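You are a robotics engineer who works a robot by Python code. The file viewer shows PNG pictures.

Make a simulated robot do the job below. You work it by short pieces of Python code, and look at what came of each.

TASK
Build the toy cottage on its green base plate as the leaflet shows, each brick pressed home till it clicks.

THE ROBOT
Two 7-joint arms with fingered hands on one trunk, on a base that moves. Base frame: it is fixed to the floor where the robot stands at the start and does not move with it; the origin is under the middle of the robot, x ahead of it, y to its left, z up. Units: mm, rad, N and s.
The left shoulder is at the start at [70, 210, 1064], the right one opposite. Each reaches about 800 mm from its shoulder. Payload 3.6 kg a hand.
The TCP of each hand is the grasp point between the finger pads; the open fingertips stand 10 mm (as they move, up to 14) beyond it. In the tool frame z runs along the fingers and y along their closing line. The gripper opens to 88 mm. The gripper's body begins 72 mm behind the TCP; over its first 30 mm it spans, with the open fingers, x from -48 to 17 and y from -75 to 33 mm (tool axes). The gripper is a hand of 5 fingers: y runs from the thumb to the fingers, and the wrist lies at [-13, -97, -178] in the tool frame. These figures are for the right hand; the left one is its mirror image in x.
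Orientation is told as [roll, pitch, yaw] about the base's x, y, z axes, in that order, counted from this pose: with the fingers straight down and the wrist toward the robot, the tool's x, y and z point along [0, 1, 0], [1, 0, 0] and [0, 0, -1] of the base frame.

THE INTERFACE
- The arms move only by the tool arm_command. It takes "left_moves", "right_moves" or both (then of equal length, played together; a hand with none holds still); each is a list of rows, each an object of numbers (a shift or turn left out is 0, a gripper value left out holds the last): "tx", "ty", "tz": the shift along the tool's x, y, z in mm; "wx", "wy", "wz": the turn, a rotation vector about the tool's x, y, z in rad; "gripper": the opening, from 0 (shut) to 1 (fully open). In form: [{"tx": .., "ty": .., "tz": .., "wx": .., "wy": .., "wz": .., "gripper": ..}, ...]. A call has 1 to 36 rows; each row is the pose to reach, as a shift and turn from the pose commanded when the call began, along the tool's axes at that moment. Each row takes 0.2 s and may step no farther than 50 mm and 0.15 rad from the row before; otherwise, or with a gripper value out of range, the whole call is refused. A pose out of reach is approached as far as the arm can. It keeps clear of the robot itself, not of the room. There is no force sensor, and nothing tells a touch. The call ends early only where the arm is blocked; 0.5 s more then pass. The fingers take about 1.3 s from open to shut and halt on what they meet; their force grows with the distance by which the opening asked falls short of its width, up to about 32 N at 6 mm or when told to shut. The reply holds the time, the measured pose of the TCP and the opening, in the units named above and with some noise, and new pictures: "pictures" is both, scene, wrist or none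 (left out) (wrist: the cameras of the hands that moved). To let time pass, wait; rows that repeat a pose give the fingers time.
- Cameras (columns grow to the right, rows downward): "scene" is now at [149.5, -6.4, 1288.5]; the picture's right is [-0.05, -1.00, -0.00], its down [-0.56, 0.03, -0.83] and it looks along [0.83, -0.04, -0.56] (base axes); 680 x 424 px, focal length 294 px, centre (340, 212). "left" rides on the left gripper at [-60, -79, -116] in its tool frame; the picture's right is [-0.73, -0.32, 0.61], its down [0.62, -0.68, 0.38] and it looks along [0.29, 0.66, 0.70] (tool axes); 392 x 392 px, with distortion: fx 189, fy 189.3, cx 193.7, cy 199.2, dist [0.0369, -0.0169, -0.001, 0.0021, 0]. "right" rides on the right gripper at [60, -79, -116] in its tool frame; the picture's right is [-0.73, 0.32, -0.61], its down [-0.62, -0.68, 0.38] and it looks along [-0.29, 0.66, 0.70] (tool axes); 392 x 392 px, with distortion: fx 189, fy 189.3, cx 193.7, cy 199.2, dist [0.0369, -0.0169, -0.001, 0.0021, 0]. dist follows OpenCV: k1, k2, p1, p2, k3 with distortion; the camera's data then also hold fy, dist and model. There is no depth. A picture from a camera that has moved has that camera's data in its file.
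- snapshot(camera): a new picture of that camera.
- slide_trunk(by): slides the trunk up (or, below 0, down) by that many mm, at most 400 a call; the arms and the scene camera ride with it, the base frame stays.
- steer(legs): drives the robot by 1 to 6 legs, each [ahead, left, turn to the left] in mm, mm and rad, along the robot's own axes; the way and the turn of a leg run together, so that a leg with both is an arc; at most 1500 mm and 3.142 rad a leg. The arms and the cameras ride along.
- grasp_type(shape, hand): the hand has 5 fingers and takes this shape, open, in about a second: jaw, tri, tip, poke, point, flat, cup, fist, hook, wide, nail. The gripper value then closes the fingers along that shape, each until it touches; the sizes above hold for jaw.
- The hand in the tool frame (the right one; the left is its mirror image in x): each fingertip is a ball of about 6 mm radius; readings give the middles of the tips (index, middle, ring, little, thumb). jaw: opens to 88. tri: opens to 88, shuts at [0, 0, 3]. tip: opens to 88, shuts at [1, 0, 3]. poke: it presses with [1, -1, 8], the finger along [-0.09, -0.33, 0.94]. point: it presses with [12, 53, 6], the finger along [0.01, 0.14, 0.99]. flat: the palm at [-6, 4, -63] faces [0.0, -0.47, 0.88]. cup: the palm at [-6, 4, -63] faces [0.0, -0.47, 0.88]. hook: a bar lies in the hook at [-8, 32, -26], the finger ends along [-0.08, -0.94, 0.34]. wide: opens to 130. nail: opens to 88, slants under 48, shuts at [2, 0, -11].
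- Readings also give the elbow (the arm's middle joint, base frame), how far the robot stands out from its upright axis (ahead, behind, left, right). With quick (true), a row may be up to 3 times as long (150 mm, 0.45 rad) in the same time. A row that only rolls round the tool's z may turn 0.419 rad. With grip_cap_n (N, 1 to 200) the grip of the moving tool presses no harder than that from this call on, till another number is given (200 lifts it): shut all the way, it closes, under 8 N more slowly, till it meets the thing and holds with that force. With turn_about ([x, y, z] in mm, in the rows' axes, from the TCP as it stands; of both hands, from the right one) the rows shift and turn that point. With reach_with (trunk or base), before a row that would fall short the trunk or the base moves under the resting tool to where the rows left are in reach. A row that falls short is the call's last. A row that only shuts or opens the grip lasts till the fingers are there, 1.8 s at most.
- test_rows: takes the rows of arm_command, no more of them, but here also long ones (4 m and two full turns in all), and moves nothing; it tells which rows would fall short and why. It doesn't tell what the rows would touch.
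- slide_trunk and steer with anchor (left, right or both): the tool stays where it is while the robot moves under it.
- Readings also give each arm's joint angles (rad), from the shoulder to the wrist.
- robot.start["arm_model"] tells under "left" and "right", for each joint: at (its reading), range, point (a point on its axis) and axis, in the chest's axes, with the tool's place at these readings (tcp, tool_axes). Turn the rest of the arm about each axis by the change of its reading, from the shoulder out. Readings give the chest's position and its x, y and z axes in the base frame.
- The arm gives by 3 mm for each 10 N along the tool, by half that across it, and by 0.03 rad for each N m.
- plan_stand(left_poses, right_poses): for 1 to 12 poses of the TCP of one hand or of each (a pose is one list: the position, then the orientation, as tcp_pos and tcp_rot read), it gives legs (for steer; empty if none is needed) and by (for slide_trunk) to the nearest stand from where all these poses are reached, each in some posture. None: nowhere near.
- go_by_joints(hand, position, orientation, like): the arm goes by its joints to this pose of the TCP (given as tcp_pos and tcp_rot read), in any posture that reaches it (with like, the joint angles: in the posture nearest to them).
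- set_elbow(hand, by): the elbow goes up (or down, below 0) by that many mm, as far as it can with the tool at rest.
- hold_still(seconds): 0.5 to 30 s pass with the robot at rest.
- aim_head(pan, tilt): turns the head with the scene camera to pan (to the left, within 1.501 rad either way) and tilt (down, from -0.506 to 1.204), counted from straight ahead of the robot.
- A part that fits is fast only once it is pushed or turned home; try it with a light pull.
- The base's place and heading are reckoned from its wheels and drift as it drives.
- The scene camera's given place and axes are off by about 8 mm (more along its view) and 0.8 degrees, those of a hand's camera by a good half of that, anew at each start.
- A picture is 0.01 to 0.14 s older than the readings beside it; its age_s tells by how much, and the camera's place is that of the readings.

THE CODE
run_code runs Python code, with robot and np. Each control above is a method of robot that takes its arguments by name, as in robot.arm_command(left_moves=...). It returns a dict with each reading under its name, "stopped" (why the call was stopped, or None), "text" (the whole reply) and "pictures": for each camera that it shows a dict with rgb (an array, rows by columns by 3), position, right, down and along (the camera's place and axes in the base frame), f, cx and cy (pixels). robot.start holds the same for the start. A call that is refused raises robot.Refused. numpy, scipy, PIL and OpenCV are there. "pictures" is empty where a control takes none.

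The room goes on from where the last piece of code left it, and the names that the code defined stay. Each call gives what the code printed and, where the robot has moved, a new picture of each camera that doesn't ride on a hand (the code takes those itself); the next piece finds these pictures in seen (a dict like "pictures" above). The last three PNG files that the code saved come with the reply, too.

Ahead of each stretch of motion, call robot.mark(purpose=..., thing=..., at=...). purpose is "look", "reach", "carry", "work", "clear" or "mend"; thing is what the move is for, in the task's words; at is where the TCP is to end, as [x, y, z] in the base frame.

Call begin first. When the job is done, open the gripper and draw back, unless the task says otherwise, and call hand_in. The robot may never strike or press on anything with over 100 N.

Request:
begin()

```text
The code runs in /workdir/runs/start0.
clock: 0.0
left_tcp_pos: [452.7, 142.4, 1035.6]
left_tcp_rot: [0.001, 0.002, -0.001]
left_opening: 87.3
left_shape: jaw
left_fingertips: [[-4.9, 49.5, 2.1], [9.3, 50.7, 2.7], [22.9, 50.4, -0.3], [37.2, 47.7, -16.5], [0.4, -49.9, 1.6]]
left_joint angles: [2.238, 0.871, -1.775, 2.192, 1.471, -1.41, 1.328]
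left_elbow: [247.1, 429.5, 1193.5]
right_tcp_pos: [404.8, -522.2, 989.4]
right_tcp_rot: [0.0, 0.002, 0.0]
right_opening: 87.6
right_shape: jaw
right_fingertips: [[5.0, 48.8, 2.2], [-8.4, 49.4, 3.4], [-22.8, 50.0, 0.5], [-36.9, 48.3, -15.3], [-0.2, -50.4, 0.9]]
right_joint angles: [1.115, 1.852, -0.901, 1.813, 1.733, -1.117, 0.021]
right_elbow: [19.1, -510.7, 1106.5]
trunk travel left (down, up): [-600.0, 340.0]
robot x, y, heading: [0.6, -2.4, 0.001]
stands out: [516.0, 267.0, 492.0, 593.0]
chest position: [2.1, -1.3, 1064.1]
chest axes: [[1.0, 0.0, -0.0017], [0.0, 1.0, 0.001], [0.0017, -0.001, 1.0]]
head pan, tilt: [-0.052, 0.59]
at 0 s; pictures: scene
```

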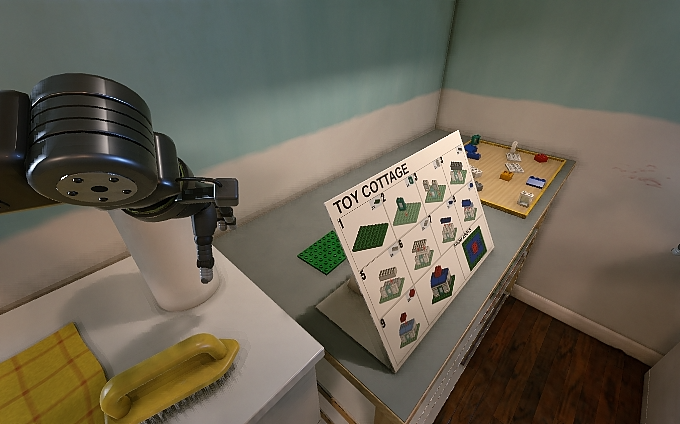

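```python
from PIL import Image
import cv2, json
print(robot.start.keys())
print(robot.start['text'])
print(json.dumps(robot.start['arm_model'], default=str))
def save(rgb, name, scale=2, box=None):
    im = Image.fromarray(np.asarray(rgb).astype(np.uint8))
    if box is not None: im = im.crop(box)
    im = im.resize((int(im.width*scale), int(im.height*scale)), Image.LANCZOS)
    im.save(name)
p = robot.start['pictures']['scene']
print({k:v for k,v in p.items() if k!='rgb'})
save(p['rgb'],'a.png',4,(280,110,600,390))
l = robot.snapshot(camera='left'); r = robot.snapshot(camera='right')
print(l['text'])
save(l['pictures']['left']['rgb'],'b.png',2)
save(r['pictures']['right']['rgb'],'c.png',2)
```

```text
dict_keys(['stopped', 'text', 'clock', 'left_tcp_pos', 'left_tcp_rot', 'left_opening', 'left_shape', 'left_fingertips', 'left_joint angles', 'left_elbow', 'right_tcp_pos', 'right_tcp_rot', 'right_opening', 'right_shape', 'right_fingertips', 'right_joint angles', 'right_elbow', 'trunk travel left (down, up)', 'robot x, y, heading', 'stands out', 'chest position', 'chest axes', 'head pan, tilt', 'pictures', 'arm_model'])
clock: 0.0
left_tcp_pos: [452.7, 142.4, 1035.6]
left_tcp_rot: [0.001, 0.002, -0.001]
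left_opening: 87.3
left_shape: jaw
left_fingertips: [[-4.9, 49.5, 2.1], [9.3, 50.7, 2.7], [22.9, 50.4, -0.3], [37.2, 47.7, -16.5], [0.4, -49.9, 1.6]]
left_joint angles: [2.238, 0.871, -1.775, 2.192, 1.471, -1.41, 1.328]
left_elbow: [247.1, 429.5, 1193.5]
right_tcp_pos: [404.8, -522.2, 989.4]
right_tcp_rot: [0.0, 0.002, 0.0]
right_opening: 87.6
right_shape: jaw
right_fingertips: [[5.0, 48.8, 2.2], [-8.4, 49.4, 3.4], [-22.8, 50.0, 0.5], [-36.9, 48.3, -15.3], [-0.2, -50.4, 0.9]]
right_joint angles: [1.115, 1.852, -0.901, 1.813, 1.733, -1.117, 0.021]
right_elbow: [19.1, -510.7, 1106.5]
trunk travel left (down, up): [-600.0, 340.0]
robot x, y, heading: [0.6, -2.4, 0.001]
stands out: [516.0, 267.0, 492.0, 593.0]
chest position: [2.1, -1.3, 1064.1]
chest axes: [[1.0, 0.0, -0.0017], [0.0, 1.0, 0.001], [0.0017, -0.001, 1.0]]
head pan, tilt: [-0.052, 0.59]
{"left": {"at": [2.23734, 0.87074, -1.7743, 2.19248, 1.47096, -1.4111, 1.32872], "range": [[-1.15192, 2.96706], [-0.40143, 2.56563], [-2.56563, 2.56563], [0.03491, 2.51327], [-2.86234, 2.86234], [-1.41372, 1.41372], [-3.00197, 3.00197]], "point": [[68.2, 143.4, 0.1], [68.2, 211.3, 0.1], [114.7, 281.7, 36.7], [244.1, 427.7, 131.2], [294.7, 345.8, 147.4], [351.2, 156.0, 150.7], [384.4, 156.0, 106.8]], "axis": [[0.0, -1.0, 0.001], [-0.6196, 0.0008, 0.7849], [-0.5057, -0.7652, -0.3984], [0.4854, 0.1294, -0.8646], [-0.2852, 0.9583, -0.0167], [-0.7739, -0.2405, -0.5858], [-0.6036, 0.0003, 0.7973]], "slides": [false, false, false, false, false, false, false], "tcp": [448.5, 143.4, -26.9], "tool_axes": [[-0.0006, 1.0, -0.0008], [1.0, 0.0006, 0.0022], [0.0022, -0.0008, -1.0]]}, "right": {"at": [1.11509, 1.85092, -0.90059, 1.8127, 1.73364, -1.11631, 0.02182], "range": [[-1.15192, 2.96706], [-0.40143, 2.56563], [-2.56563, 2.56563], [0.03491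, 2.51327], [-2.86234, 2.86234], [-1.41372, 1.41372], [-3.00197, 3.00197]], "point": [[68.2, -141.3, 0.4], [68.2, -209.3, 0.5], [45.3, -297.7, 11.7], [19.6, -510.3, 44.6], [110.6, -537.1, 67.5], [304.9, -533.1, 105.6], [338.1, -533.2, 61.8]], "axis": [[0.0, -1.0, 0.001], [-0.4385, -0.0009, -0.8987], [-0.2485, -0.9609, 0.1222], [-0.1928, 0.1727, 0.9659], [0.9811, 0.0201, 0.1922], [0.0177, -0.9997, 0.0145], [0.6037, -0.0009, -0.7972]], "slides": [false, false, false, false, false, false, false], "tcp": [402.2, -520.8, -72.0], "tool_axes": [[-0.0003, 1.0, -0.0013], [1.0, 0.0003, 0.0023], [0.0023, -0.0013, -1.0]]}}
{'position': array([ 149.5,   -6.4, 1288.5]), 'right': array([-5.280e-02, -9.986e-01, -9.000e-04]), 'down': array([-0.5572,  0.0302, -0.8299]), 'along': array([ 0.8287, -0.0433, -0.558 ]), 'f': 293.7, 'cx': 340.0, 'cy': 212.0, 'age_s': 0.026}
taken
at 0 s; pictures: a.png, b.png, c.png
```

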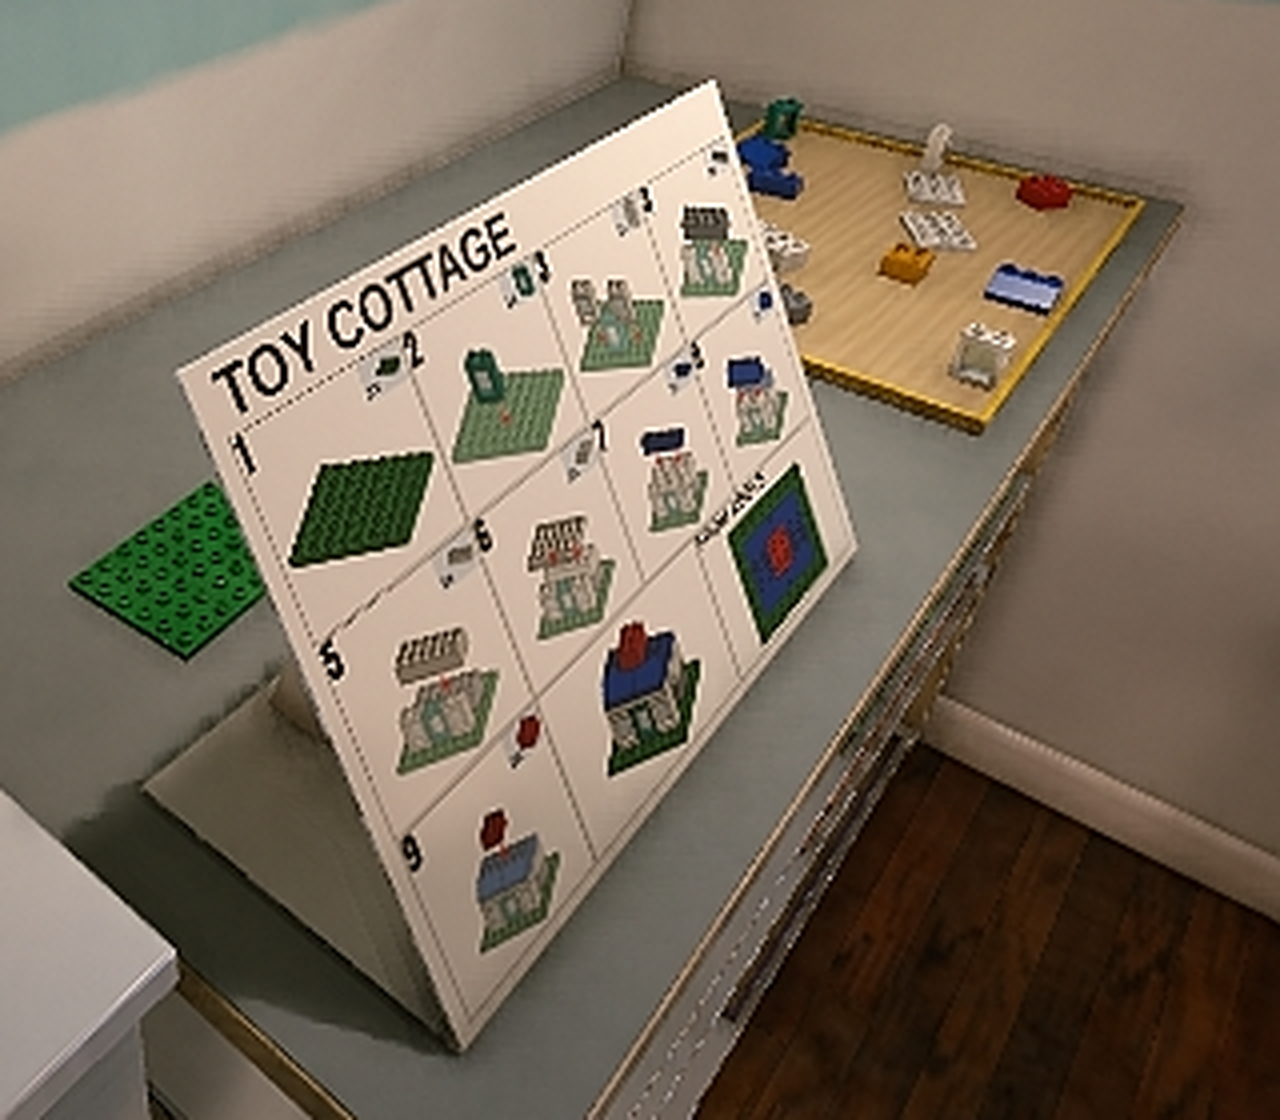

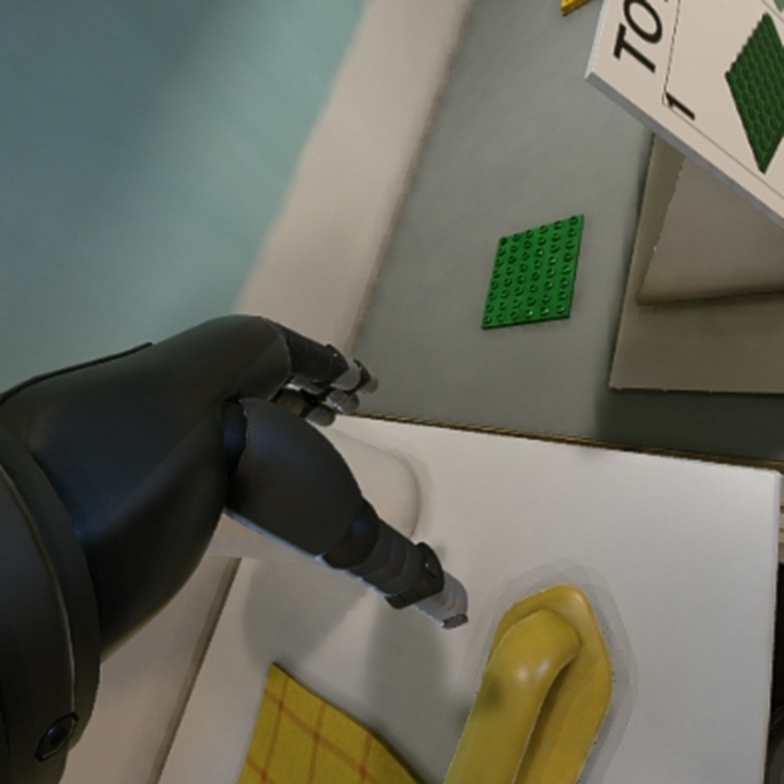

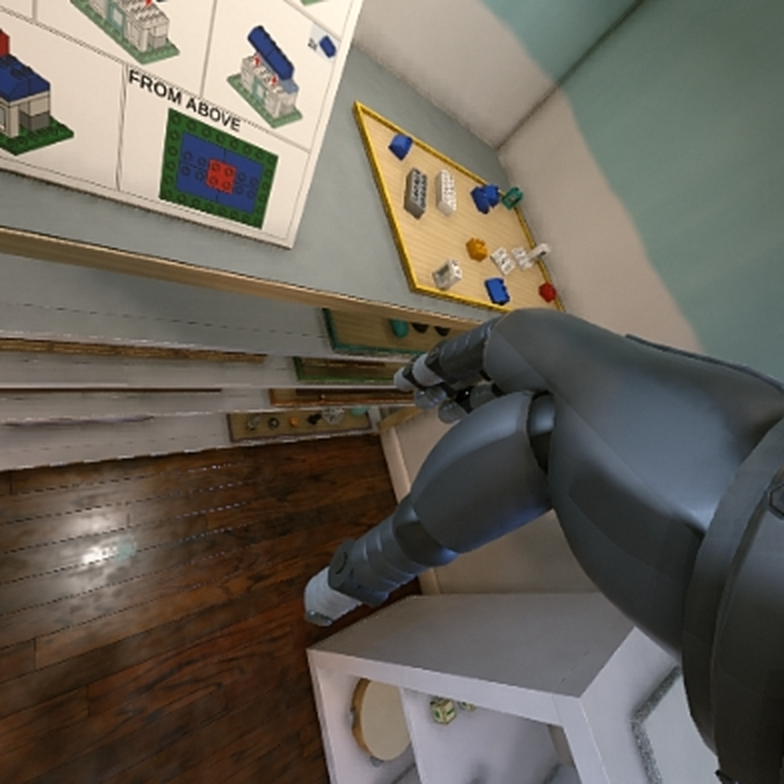

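```python
S0=robot.start['pictures']['scene']; L0=l['pictures']['left']; R0=r['pictures']['right']
print({k:v for k,v in L0.items() if k!='rgb'})
print({k:v for k,v in R0.items() if k!='rgb'})
def KD(c):
    K=np.array([[c['f'],0,c['cx']],[0,c.get('fy',c['f']),c['cy']],[0,0,1.]])
    D=np.array(c.get('dist',[0,0,0,0,0]),float)
    return K,D
def Rc(c):
    M=np.array([c['right'],c['down'],c['along']],float).T
    u,s,vt=np.linalg.svd(M); return u@vt
def ray(c,uv):
    K,D=KD(c)
    n=cv2.undistortPoints(np.array(uv,float).reshape(-1,1,2),K,D).reshape(-1,2)
    d=np.c_[n,np.ones(len(n))]@Rc(c).T
    d/=np.linalg.norm(d,axis=1)[:,None]
    return d[0] if np.ndim(uv)==1 else d
def proj(c,P):
    K,D=KD(c)
    Q=(np.array(P,float).reshape(-1,3)-np.array(c['position']))@Rc(c)
    uv,_=cv2.projectPoints(Q,np.zeros(3),np.zeros(3),K,D)
    uv=uv.reshape(-1,2)
    return uv[0] if np.ndim(P)==1 else uv
def onz(c,uv,z):
    d=ray(c,uv); o=np.array(c['position'])
    if d.ndim==1: return o+d*(z-o[2])/d[2]
    return o+d*((z-o[2])/d[:,2])[:,None]
def tri(*obs):
    A=np.zeros((3,3));b=np.zeros(3)
    for c,uv in obs:
        d=ray(c,uv);M=np.eye(3)-np.outer(d,d);A+=M;b+=M@np.array(c['position'])
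    X=np.linalg.solve(A,b)
    return X,[np.round(proj(c,X)-uv,1) for c,uv in obs]
np.set_printoptions(precision=2,suppress=True,linewidth=160)
s=lambda x,y:(280+x/4,110+y/4)
h=lambda x,y:(x/2,y/2)
print('plate', tri((S0,s(70,583)),(L0,h(483,328))), tri((S0,s(187,659)),(L0,h(569,317))))
print('leaf TL',tri((S0,s(178,372)),(L0,h(588,75))))
print('leaf BR',tri((S0,s(857,550)),(R0,h(292,247))))
print('tray',tri((S0,s(982,431)),(R0,h(414,291))))
print('red',tri((S0,s(1043,190)),(R0,h(547,292))))
print('white corner',tri((S0,(324,347)),(L0,h(780,470))))
```

```text
{'position': array([ 373.7,   82.2, 1150.4]), 'right': array([-0.323 , -0.7254, -0.6079]), 'down': array([-0.683 ,  0.6233, -0.3809]), 'along': array([ 0.6552,  0.2922, -0.6967]), 'f': 189.0, 'cx': 193.7, 'cy': 199.2, 'fy': 189.3, 'dist': array([ 0.0369, -0.0169, -0.001 ,  0.0021,  0.    ]), 'model': 'radial', 'age_s': 0.028}
{'position': array([ 326.3, -463.2, 1108.1]), 'right': array([ 0.3256, -0.7253,  0.6066]), 'down': array([-0.6807, -0.6251, -0.3819]), 'along': array([ 0.6561, -0.2886, -0.6972]), 'f': 189.0, 'cx': 193.7, 'cy': 199.2, 'fy': 189.3, 'dist': array([ 0.0369, -0.0169, -0.001 ,  0.0021,  0.    ]), 'model': 'radial', 'age_s': 0.038}
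plate (array([722.38,  76.86, 766.58]), [array([-1. ,  1.1]), array([ 0.1, -1.5])]) (array([651.01,   1.53, 767.04]), [array([-0.9,  1.1]), array([ 0.1, -1.5])])
leaf TL (array([ 523.07,   -2.64, 1053.29]), [array([-0. ,  0.4]), array([-0.5, -0.8])])
leaf BR (array([ 669.2 , -405.54,  823.3 ]), [array([-0. , -0.5]), array([-0.4,  0.4])])
tray (array([ 779.87, -547.97,  824.94]), [array([-0.1,  0.5]), array([ 0.4, -0.3])])
red (array([1130.35, -806.55,  838.27]), [array([-0.9,  1.8]), array([ 1.7, -0.8])])
white corner (array([419.61,   7.65, 844.78]), [array([-1.4,  1.1]), array([ 1. , -2.2])])
at 0 s; pictures: none, as the robot has not moved
```

```python
zt=820
for n,uv in dict(front_far=s(1183,205),front_near=s(590,1118),front_mid=s(920,635),back_far=s(622,76),leafBL=s(462,1052),leafBR=s(857,555),stand=s(143,790),p1=s(70,583),p2=s(187,659),p3=s(212,483),trayFL=s(982,431),trayFR=s(1143,203),trayBR=s(780,122), side=s(180,975)).items():
    print(n,onz(S0,uv,zt))
for n,uv in dict(p1=h(483,328),p2=h(569,317),p3=h(583,215),p4=h(501,237),stand=h(611,387),trayBL=h(562,14)).items(): print(n,onz(L0,uv,zt))
for n,uv in dict(trayFL=h(414,291),trayBL=h(357,103),e1=h(0,232),e2=h(470,320),cor=h(497,150)).items(): print(n,onz(R0,uv,zt))
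print('leaf TR',onz(S0,s(714,80),1053))
print('floor',onz(S0,(512,292),0),onz(S0,(656,365),0), onz(S0,(642,423),0))
print('shelf',onz(R0,h(307,650),0),onz(R0,h(420,595),0))
print(tri((S0,(648,372)),(R0,h(420,595))))
save(S0['rgb'],'a.png',2)
```

```text
front_far [1145.12 -965.34  820.  ]
front_near [ 360.04 -148.99  820.  ]
front_mid [ 599.51 -407.53  820.  ]
back_far [1551.66 -551.27  820.  ]
leafBL [ 386.88 -106.04  820.  ]
leafBR [ 666.78 -405.36  820.  ]
stand [518.47  21.31 820.  ]
p1 [667.41  66.26 820.  ]
p2 [603.22  -1.18 820.  ]
p3 [758.68 -19.88 820.  ]
trayFL [ 788.88 -555.28  820.  ]
trayFR [1151.7  -930.25  820.  ]
trayBR [1385.33 -676.41  820.  ]
side [424.45   4.49 820.  ]
p1 [670.66  79.86 820.  ]
p2 [610.07  14.82 820.  ]
p3 [700.89 -67.24 820.  ]
p4 [764.34  -3.49 820.  ]
stand [528.38  34.81 820.  ]
trayBL [1035.79 -280.82  820.  ]
trayFL [ 785.23 -548.91  820.  ]
trayBL [1058.48 -305.07  820.  ]
e1 [ 482.36 -283.67  820.  ]
e2 [ 839.64 -651.1   820.  ]
cor [1554.59 -557.93  820.  ]
leaf TR [ 843.72 -334.16 1053.  ]
floor [ 1210.49 -1024.47     0.  ] [  775.59 -1438.84     0.  ] [  566.85 -1175.92     0.  ]
shelf [  470.23 -1025.57     0.  ] [  764.27 -1347.5      0.  ]
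(array([  714.26, -1270.62,    97.85]), [array([-2.8, -2.9]), array([-0.3,  2. ])])
at 0 s; pictures: a.png
```

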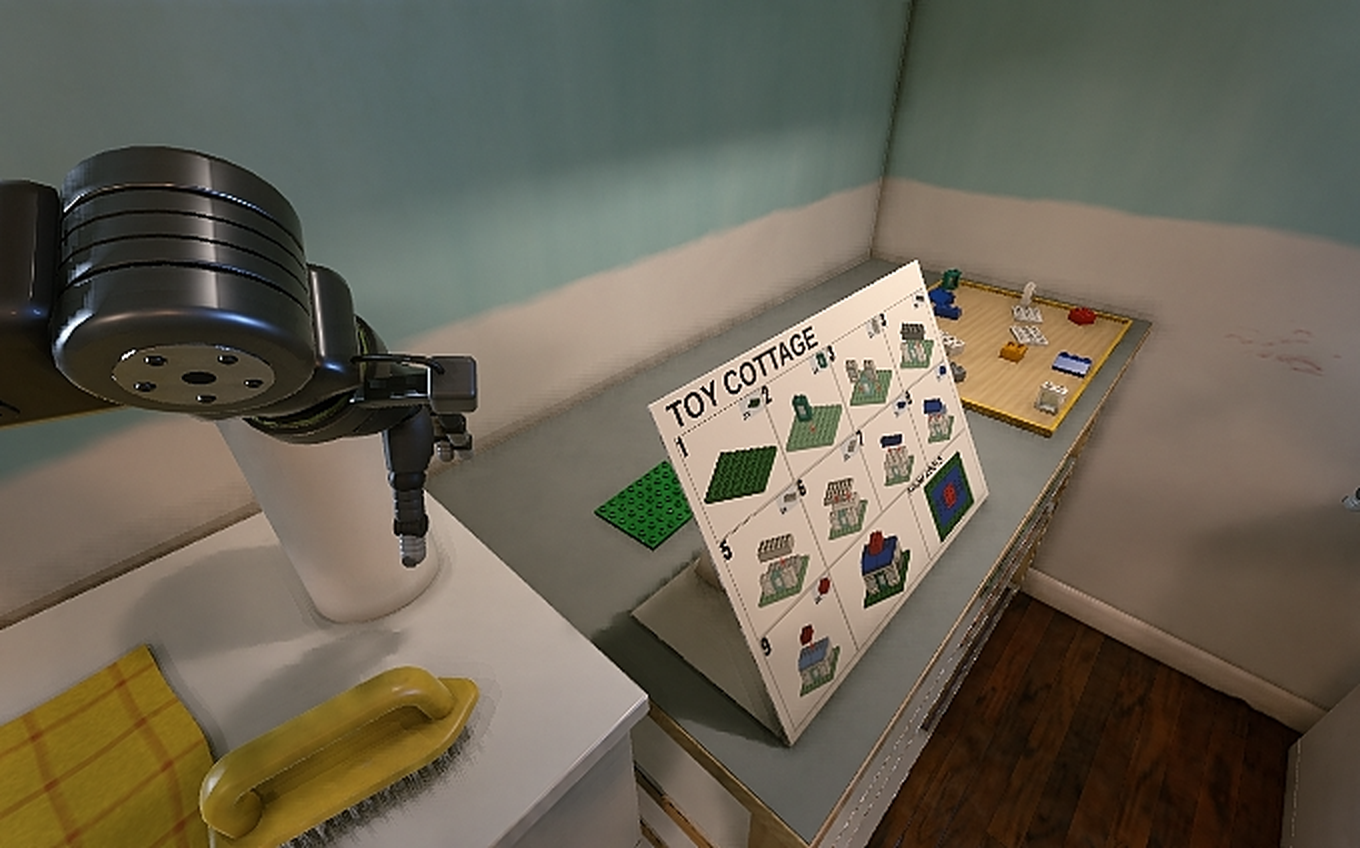

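```python
robot.mark(purpose='look',thing='floor in front of the sideboard',at=[404.8,-522.2,989.4])
a=robot.aim_head(pan=-1.35,tilt=0.85)
S1=a['pictures']['scene']
save(S1['rgb'],'a.png',2)
print(a['text'])
```

```text
clock: 1.9
left_tcp_pos: [452.8, 142.4, 1035.8]
left_tcp_rot: [0.001, 0.002, -0.001]
left_opening: 87.3
left_shape: jaw
left_fingertips: [[-4.9, 49.5, 2.1], [9.3, 50.7, 2.7], [22.9, 50.4, -0.3], [37.2, 47.7, -16.5], [0.4, -49.9, 1.6]]
left_joint angles: [2.238, 0.869, -1.773, 2.19, 1.473, -1.412, 1.326]
left_elbow: [244.8, 427.0, 1194.2]
right_tcp_pos: [404.9, -522.1, 989.3]
right_tcp_rot: [0.002, 0.002, 0.0]
right_opening: 87.6
right_shape: jaw
right_fingertips: [[5.0, 48.8, 2.2], [-8.4, 49.4, 3.4], [-22.8, 50.0, 0.5], [-36.9, 48.3, -15.3], [-0.2, -50.4, 0.9]]
right_joint angles: [1.115, 1.85, -0.901, 1.812, 1.733, -1.119, 0.023]
right_elbow: [22.7, -512.0, 1109.4]
trunk travel left (down, up): [-600.0, 340.0]
robot x, y, heading: [0.6, -2.4, 0.001]
stands out: [516.0, 267.0, 492.0, 593.0]
chest position: [2.1, -1.4, 1064.1]
chest axes: [[1.0, 0.0, -0.0017], [0.0, 1.0, 0.001], [0.0017, -0.001, 1.0]]
head pan, tilt: [-1.349, 0.85]
at 2 s; pictures: scene, a.png
```

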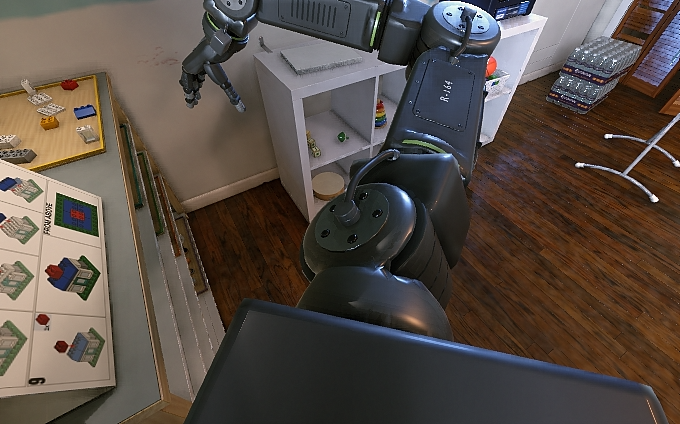

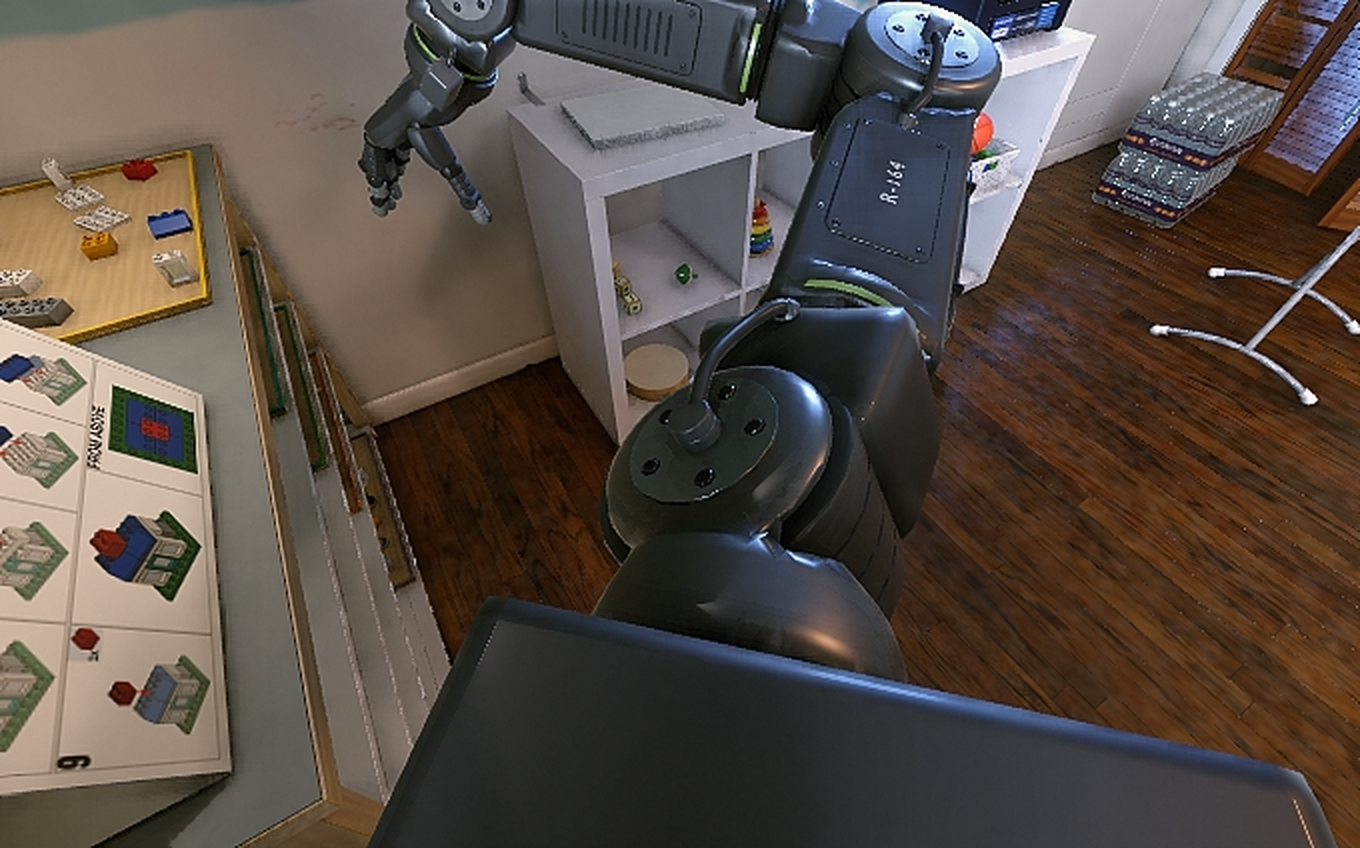

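```python
TH=np.radians(43.9); O=np.array([360.,-149.,0])
RT=np.array([[np.cos(TH),-np.sin(TH),0],[np.sin(TH),np.cos(TH),0],[0,0,1]])
toT=lambda P:(np.array(P,float)-O)@RT
toB=lambda U:np.array(U,float)@RT.T+O
for n,uv in dict(shelfFL=h(620,445),shelfBL=h(560,357),wall=h(375,425),shelfFR=h(988,285),rack=h(1155,332),rack2=h(1310,400),water=h(1165,228),sb1=h(452,660),sb2=h(372,432)).items(): print(n,toT(onz(S1,uv,0)))
for z in (750,780,810): print(z,[toT(onz(S1,uv,z)) for uv in (h(583,182),h(508,110),h(1094,36))])
print('edge',[toT(onz(S1,uv,820)) for uv in (h(213,145),h(335,800),h(230,773),h(203,395),h(211,304),h(193,150))])
print(tri((S1,h(211,304)),(R0,h(414,291))),tri((S1,h(203,395)),(R0,h(292,247))))
print('robot',toT([0,0,0]),'left tcp',toT(a['left_tcp_pos']),'right',toT(a['right_tcp_pos']))
```

```text
shelfFL [-555.83 -720.43    0.  ]
shelfBL [ -558.34 -1140.27     0.  ]
wall [    9.45 -1147.3      0.  ]
shelfFR [-2038.58  -697.76     0.  ]
rack [-2301.49  -233.5      0.  ]
rack2 [-2393.24   185.89     0.  ]
water [-2970.14  -589.84     0.  ]
sb1 [  18.3  -381.51    0.  ]
sb2 [   22.61 -1124.55     0.  ]
750 [array([-549.6 , -732.09,  750.  ]), array([ -548.07, -1116.02,   750.  ]), array([-2123.34,  -771.27,   750.  ])]
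780 [array([-527.1 , -675.01,  780.  ]), array([ -525.65, -1036.57,   780.  ]), array([-2009.11,  -711.92,   780.  ])]
810 [array([-504.59, -617.94,  810.  ]), array([-503.24, -957.12,  810.  ]), array([-1894.87,  -652.56,   810.  ])]
edge [array([   -7.79, -1047.44,   820.  ]), array([ -8.55,  74.76, 820.  ]), array([ 48.01,  22.81, 820.  ]), array([  42.57, -379.64,  820.  ]), array([  24.96, -549.83,  820.  ]), array([   22.61, -1043.11,   820.  ])]
(array([ 800.43, -552.22,  801.95]), [array([-2.6, -2.2]), array([-1.8,  1.8])]) (array([ 679.06, -403.86,  808.57]), [array([-3. , -1.7]), array([-1.6,  2.3])])
robot [-156.08  356.99    0.  ] left tcp [ 268.92  145.62 1035.8 ] right [-226.36 -299.97  989.3 ]
at 2 s; pictures: none, as the robot has not moved
```

```python
robot.mark(purpose='look',thing='room for the base',at=[404.8,-522.2,989.4])
a=robot.aim_head(pan=0.0,tilt=1.2)
S2=a['pictures']['scene']
print({k:v for k,v in S2.items() if k!='rgb'})
save(S2['rgb'],'a.png',2)
def avg(cam,n=6):
    ps=[robot.snapshot(camera=cam)['pictures'][cam] for i in range(n)]
    c=dict(ps[0]); c['rgb']=np.mean([p['rgb'].astype(float) for p in ps],0)
    for k in ('position','right','down','along'): c[k]=np.mean([p[k] for p in ps],0)
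    c['pstd']=np.std([p['position'] for p in ps],0); c['astd']=np.std([p['along'] for p in ps],0)
    return c
R0a=avg('right'); print(R0a['pstd'],R0a['astd']*1000)
save(R0a['rgb'],'b.png',5,(0,0,290,170))
print(robot.snapshot(camera='left').keys())
```

```text
{'position': array([ 111.9,   -1.3, 1239.2]), 'right': array([-0., -1., -0.]), 'down': array([-0.93,  0.  , -0.36]), 'along': array([ 0.36,  0.  , -0.93]), 'f': 293.7, 'cx': 340.0, 'cy': 212.0, 'age_s': 0.015}
[0. 0. 0.] [0. 0. 0.]
dict_keys(['stopped', 'text', 'taken', 'pictures'])
at 4 s; pictures: scene, a.png, b.png
```

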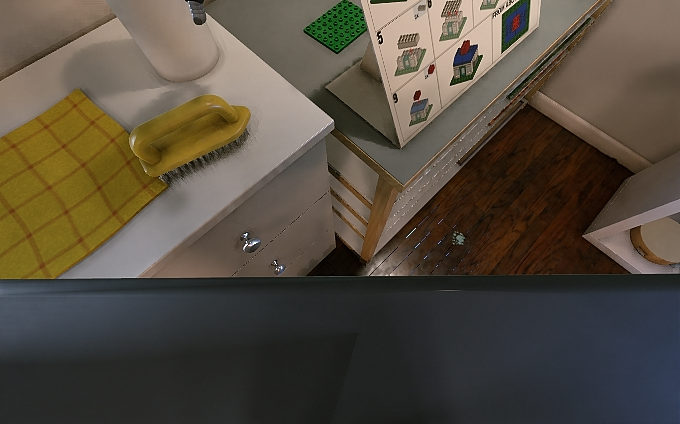

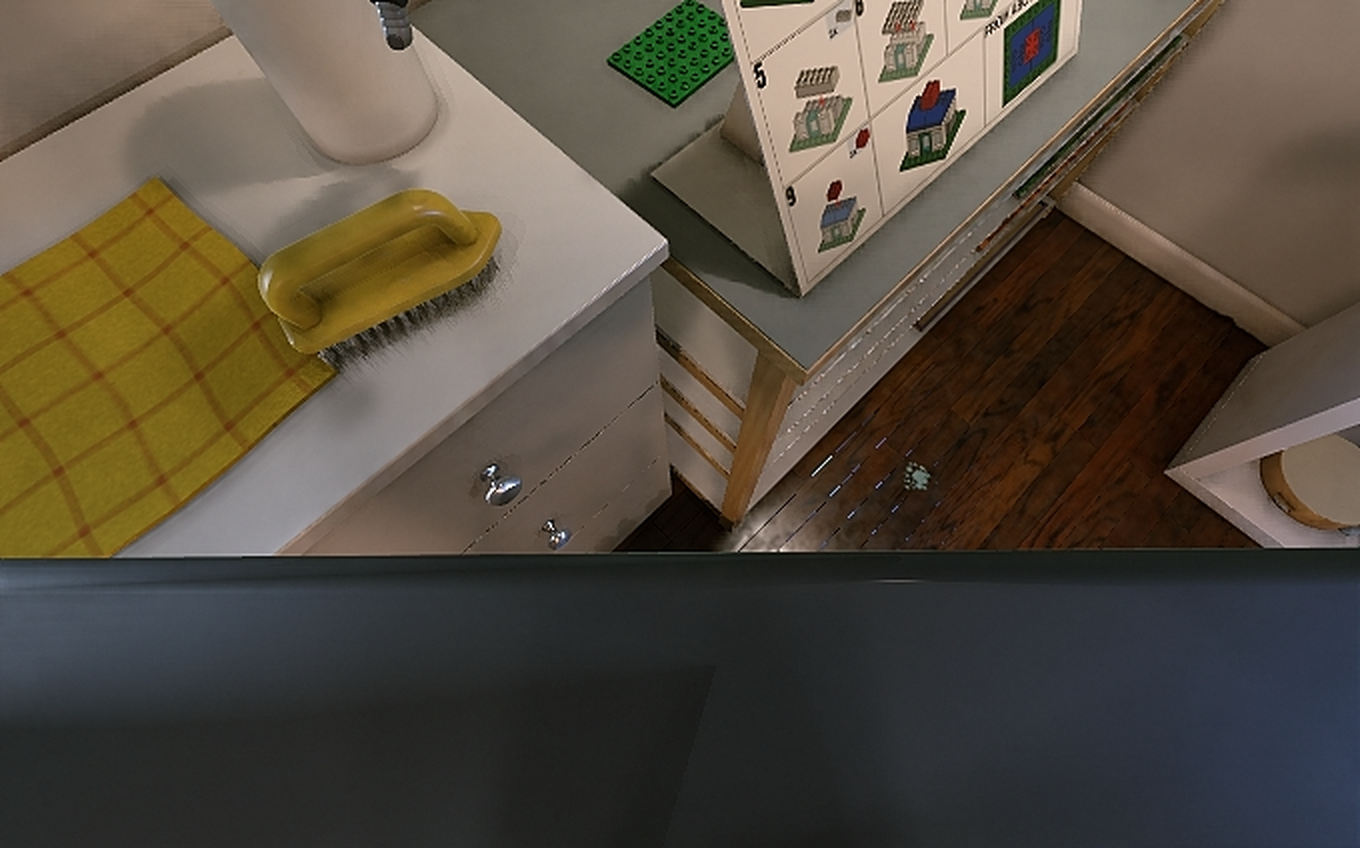

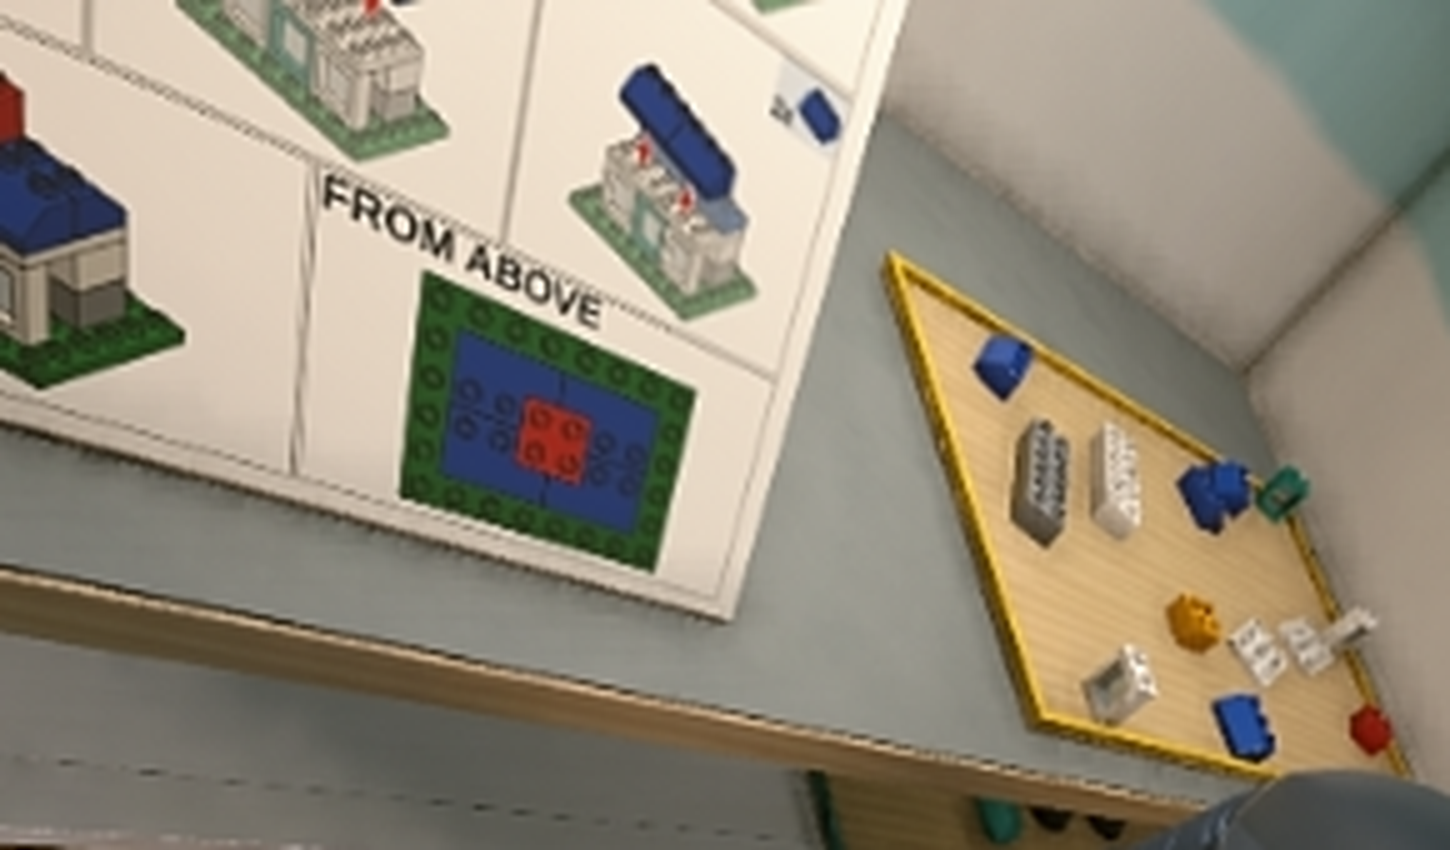

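```python
from scipy.spatial.transform import Rotation as Rot, Slerp
from scipy.optimize import least_squares
RZ0=np.array([[0,1,0],[1,0,0],[0,0,-1.]])
def Rof(rpy): return Rot.from_euler('xyz',rpy).as_matrix()@RZ0
def rpyof(R): return Rot.from_matrix(R@RZ0.T).as_euler('xyz')
AM=robot.start['arm_model']
def fk(hand,q):
    m=AM[hand]; R=np.eye(3); t=np.zeros(3); pts=[]
    for i in range(7):
        p=np.array(m['point'][i]); ax=np.array(m['axis'][i]); ax=ax/np.linalg.norm(ax)
        pts.append(R@p+t)
        Ri=Rot.from_rotvec(ax*(q[i]-m['at'][i])).as_matrix()
        t=R@(p-Ri@p)+t; R=R@Ri
    T=np.array(m['tool_axes']).T
    return R@np.array(m['tcp'])+t, R@T, np.array(pts)
for z in (795,800,805,810):
    P=onz(S2,[h(608,65),h(674,107),h(688,-1)],z); Q=onz(L0,[h(483,328),h(569,317),h(583,215),h(501,237)],z); P0=onz(S0,[s(70,583),s(187,659)],z)
    print(z,np.linalg.norm(P[0]-P[1]),np.linalg.norm(P[0]-P[2]),np.linalg.norm(P0[0]-P0[1]),np.linalg.norm(Q-np.roll(Q,1,0),axis=1))
zt=800
print('corner floor',toT(onz(S2,h(732,528),0)),'top',[toT(onz(S2,h(803,378),z)) for z in (780,800,820)])
print('plate',toT(onz(L0,[h(483,328),h(569,317),h(583,215),h(501,237)],803)),toT(onz(S2,[h(608,65),h(674,107)],803)))
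print('leaf',toT(onz(S0,[s(462,1052),s(857,555),s(143,790)],800)),toT(onz(S2,[h(803,297),h(652,175),h(1079,52)],800)))
print('edge',toT(onz(S0,[s(1183,205),s(590,1118),s(920,635),s(622,76)],800)))
print('tray',toT(onz(S0,[s(982,431),s(1143,203),s(780,122)],805)),toT(onz(R0,[h(414,291),h(357,103)],810)))
print('vase',toT(onz(S2,h(378,125),830)),'white',toT(onz(S2,h(668,243),830)))
print('shelf',toT(onz(S2,[h(1167,472),h(1270,347)],0)))
save(avg('left')['rgb'],'a.png',8,(225,90,310,180))
```

```text
795 92.93230953734181 135.06985359167112 98.07745682725854 [134.88  95.61 131.66  96.75]
800 91.88624571994708 133.54948153413315 97.08376425555377 [132.98  94.27 129.81  95.38]
805 90.84018190255244 132.02910947659518 96.09007168384902 [131.08  92.92 127.96  94.02]
810 89.79411808515775 130.5087374190573 95.09637911214426 [129.19  91.58 126.11  92.66]
corner floor [23.99 30.42  0.  ] top [array([  8.99,  49.02, 780.  ]), array([  5.27,  59.01, 800.  ]), array([  1.56,  69.  , 820.  ])]
plate [[ 393.46  -61.19  803.  ]
 [ 300.14  -66.29  803.  ]
 [ 309.12 -194.68  803.  ]
 [ 403.67 -192.64  803.  ]] [[387.29 -63.73 803.  ]
 [296.42 -72.13 803.  ]]
leaf [[  53.51    2.22  800.  ]
 [  47.4  -425.03  800.  ]
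 [ 244.45    2.77  800.  ]] [[  57.59    0.3   800.  ]
 [ 249.71    1.87  800.  ]
 [  57.22 -438.58  800.  ]]
edge [[    1.91 -1191.59   800.  ]
 [    2.29   -10.64   800.  ]
 [   -4.71  -378.02   800.  ]
 [  606.72 -1174.42   800.  ]]
tray [[   29.88  -616.99   805.  ]
 [   31.35 -1155.46   805.  ]
 [  386.73 -1133.88   805.  ]] [[  38.51 -596.2   810.  ]
 [ 417.19 -610.45  810.  ]]
vase [448.61 163.55 830.  ] white [163.81  61.51 830.  ]
shelf [[ -551.99  -743.79     0.  ]
 [ -563.83 -1201.65     0.  ]]
at 4 s; pictures: a.png
```

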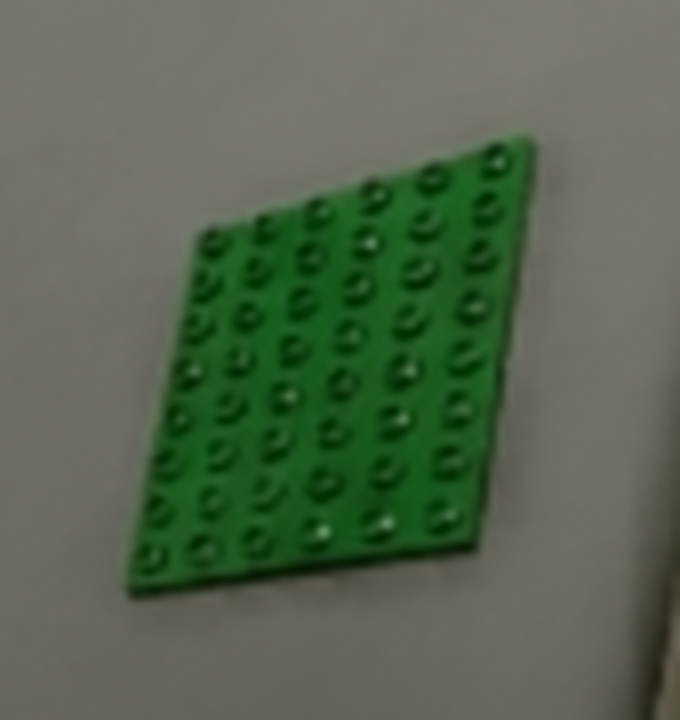

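```python
ST=a
def base_T(st=None):
    st=st or ST; x,y,hd=st['robot x, y, heading']; U=toT([x,y,0]); return np.array([U[0],U[1],hd-TH])
def leg_to(cur,tgt):
    # cur,tgt = (u,v,heading) in table axes; leg as constant-twist arc
    d=np.array(tgt[:2])-cur[:2]; th=tgt[2]-cur[2]
    c,s_=np.cos(cur[2]),np.sin(cur[2]); dl=np.array([c*d[0]+s_*d[1],-s_*d[0]+c*d[1]])
    if abs(th)<1e-6: return [float(dl[0]),float(dl[1]),0.]
    V=np.array([[np.sin(th),-(1-np.cos(th))],[1-np.cos(th),np.sin(th)]])/th
    w=np.linalg.solve(V,dl); return [float(w[0]),float(w[1]),float(th)]
b=base_T(); w1=np.array([-315,285,b[2]]); w2=np.array([-340,140,b[2]])
legs=[leg_to(b,w1),leg_to(w1,w2)]; print(legs)
robot.mark(purpose='look',thing='leaflet',at=toB([85,-71,1036]).tolist())
robot.aim_head(pan=0.05,tilt=0.62)
ST=robot.steer(legs=legs); print(ST['text']); print(base_T())
L1=avg('left'); S3=avg('scene')
save(L1['rgb'],'a.png',3); save(S3['rgb'],'b.png',2)
```

```text
[[-65.35275312382008, -159.59923613536665, 0.0], [82.40763110664635, -121.89742546662293, 0.0]]
clock: 8.3
left_tcp_pos: [469.4, -141.0, 1036.7]
left_tcp_rot: [0.001, 0.002, -0.001]
left_opening: 87.3
left_shape: jaw
left_fingertips: [[-4.9, 49.5, 2.1], [9.3, 50.7, 2.7], [22.9, 50.4, -0.3], [37.2, 47.7, -16.5], [0.4, -49.9, 1.6]]
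left_joint angles: [2.238, 0.871, -1.773, 2.19, 1.473, -1.412, 1.326]
left_elbow: [261.4, 142.1, 1193.4]
right_tcp_pos: [421.8, -805.6, 989.9]
right_tcp_rot: [0.002, 0.002, 0.0]
right_opening: 87.6
right_shape: jaw
right_fingertips: [[5.0, 48.8, 2.2], [-8.4, 49.4, 3.4], [-22.8, 50.0, 0.5], [-36.9, 48.3, -15.3], [-0.2, -50.4, 0.9]]
right_joint angles: [1.115, 1.85, -0.901, 1.812, 1.733, -1.119, 0.023]
right_elbow: [40.3, -793.8, 1108.0]
trunk travel left (down, up): [-600.0, 340.0]
robot x, y, heading: [13.5, -283.3, -0.001]
stands out: [516.0, 267.0, 493.0, 593.0]
chest position: [18.5, -283.4, 1063.9]
chest axes: [[1.0, -0.0011, -0.0014], [0.0011, 1.0, 0.0005], [0.0014, -0.0005, 1.0]]
head pan, tilt: [0.051, 0.62]
[-342.79  143.49   -0.77]
at 8 s; pictures: scene, a.png, b.png
```

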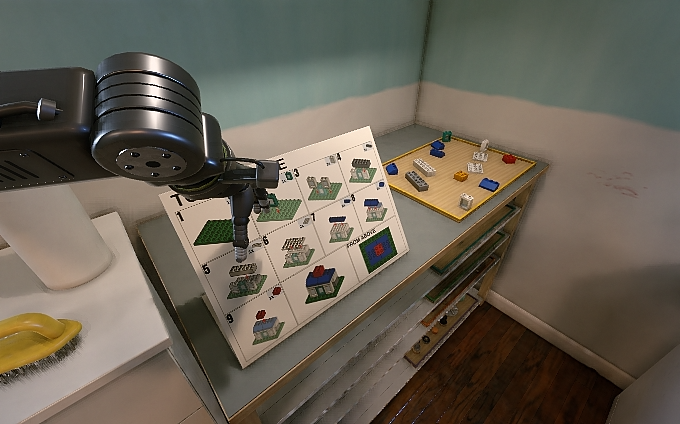

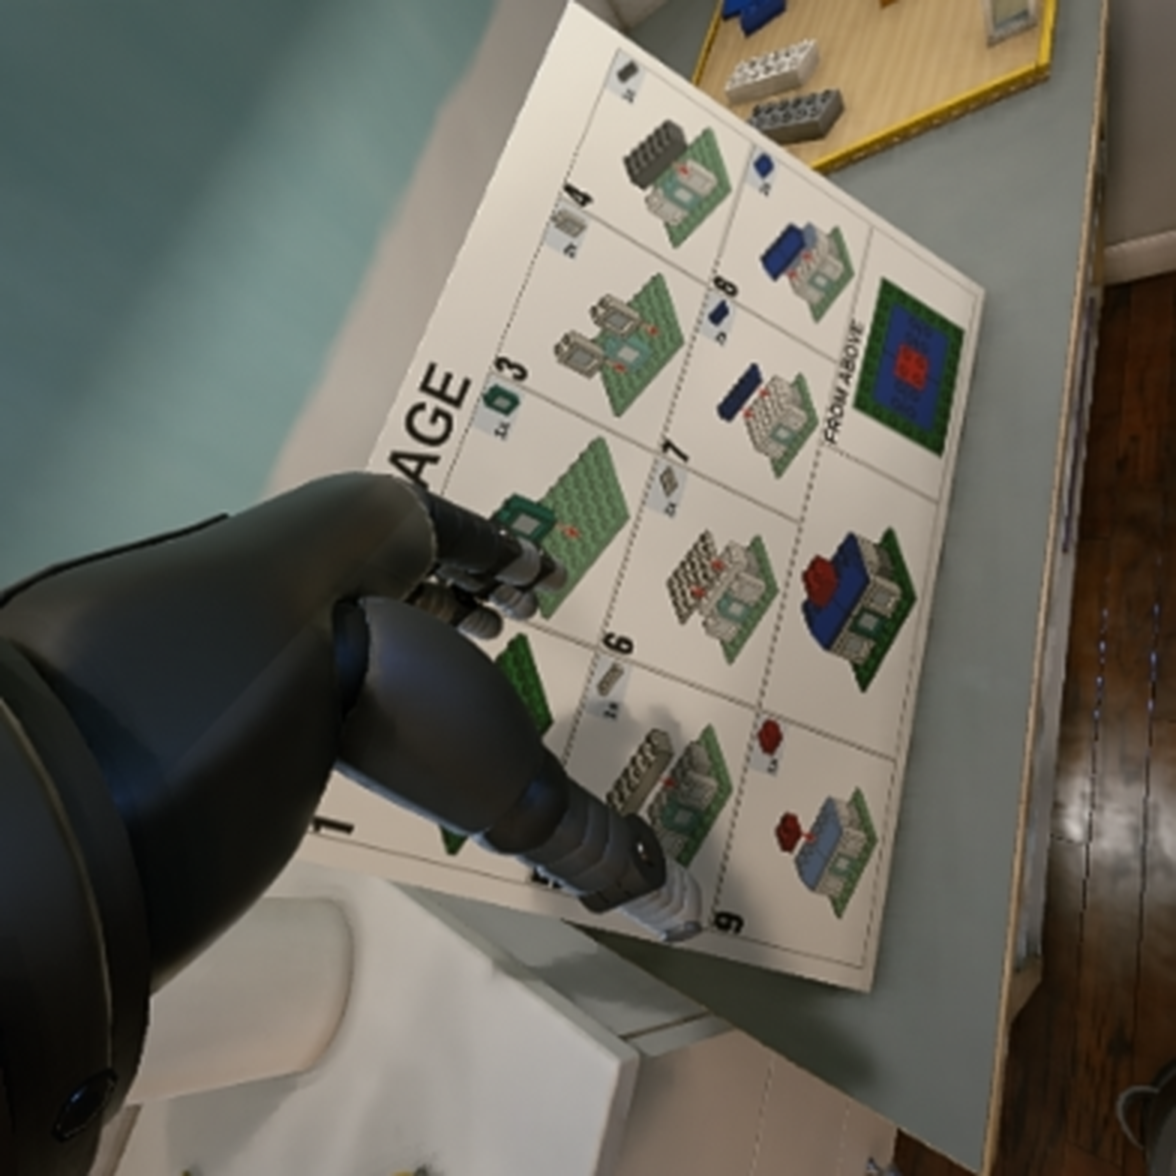

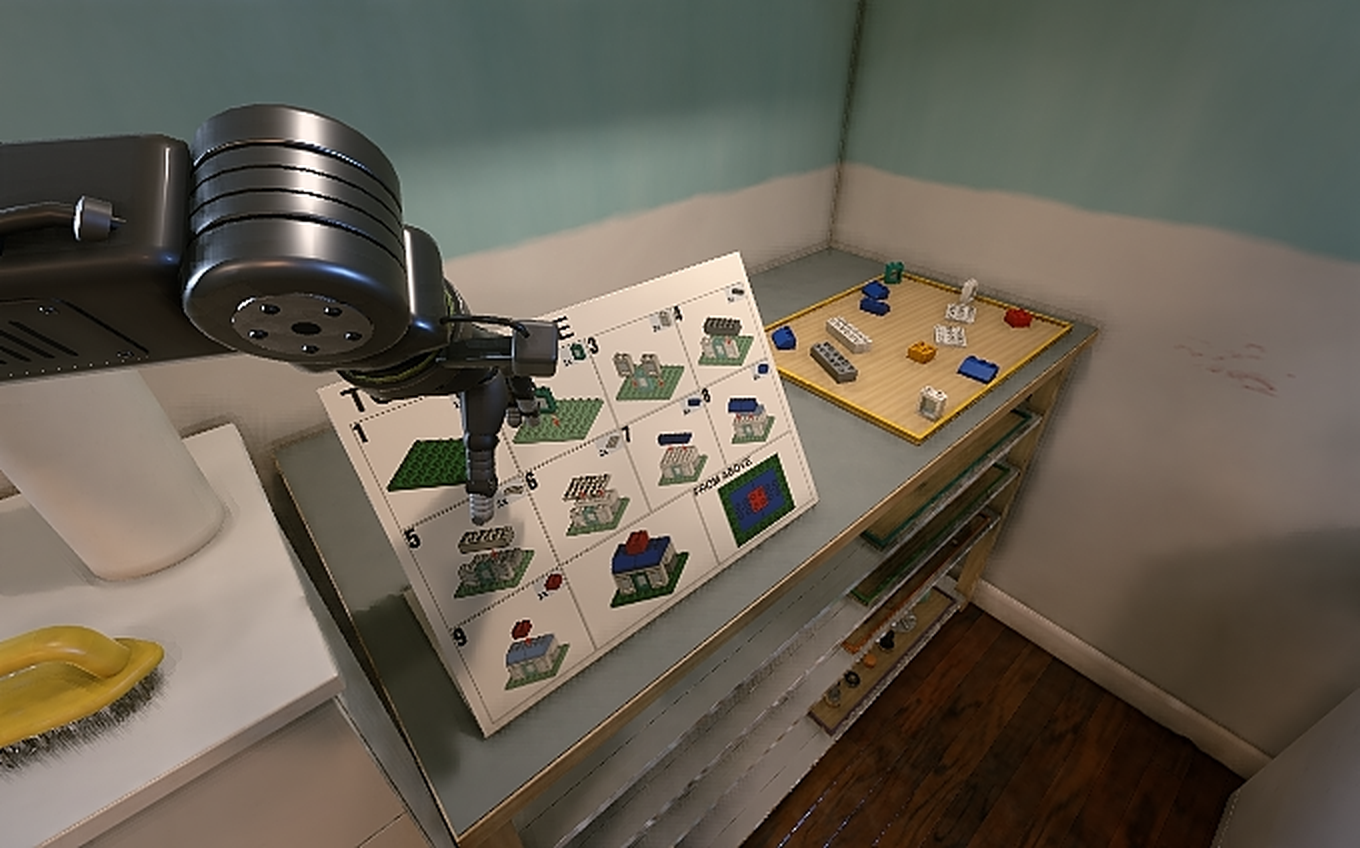

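```python
t3=lambda x,y:((x+.5)/3-.5,(y+.5)/3-.5)
cs=[]
for o in ([(L1,t3(568,2)),(S3,h(738,252)),(S0,s(714,80))],[(L1,t3(986,290)),(S3,h(819,501)),(S0,s(857,550))],[(L1,t3(870,992)),(S3,h(487,738)),(S0,s(462,1052))],[(S3,h(318,391)),(S0,s(178,372)),(L0,h(588,75))]):
    X,e=tri(*o); cs.append(X); print(toT(X),e)
TR,BR,BL,TL=cs
def rect(c,o,ex,ey,W,H,ppm):
    xs,ys=np.meshgrid(np.arange(int(W*ppm))/ppm,np.arange(int(H*ppm))/ppm)
    P=o+xs[...,None]*ex+ys[...,None]*ey
    uv=proj(c,P.reshape(-1,3)).reshape(xs.shape+(2,)).astype(np.float32)
    return np.clip(cv2.remap(np.asarray(c['rgb']).astype(np.float32),uv[...,0],uv[...,1],cv2.INTER_CUBIC),0,255)
ex=(BR-BL)/np.linalg.norm(BR-BL); ey=(BR-TR)/np.linalg.norm(BR-TR)
im=rect(L1,TL,ex,ey,430,300,3.4); save(im,'a.png',1)
im=rect(L1,TL+ex*100+ey*40,ex,ey,230,250,5.5); save(im,'b.png',1)
save(S3['rgb'],'c.png',7,(375,120,555,230))
```

```text
[ 204.4  -415.94 1067.28] [array([ 3.2, -5.9]), array([-1.7, -0.4]), array([-2.1,  0.9])]
[  53.54 -423.82  801.13] [array([ 4.4, -3.1]), array([-0.9, -0.2]), array([-2.5,  0. ])]
[ 55.51   4.05 802.73] [array([ 4.2, -0. ]), array([-1.7, -0.7]), array([-1.5, -0.9])]
[ 214.39    0.75 1058.28] [array([ 1.2, -1. ]), array([-2. ,  0.9]), array([ 2.9, -2.5])]
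at 8 s; pictures: a.png, b.png, c.png
```

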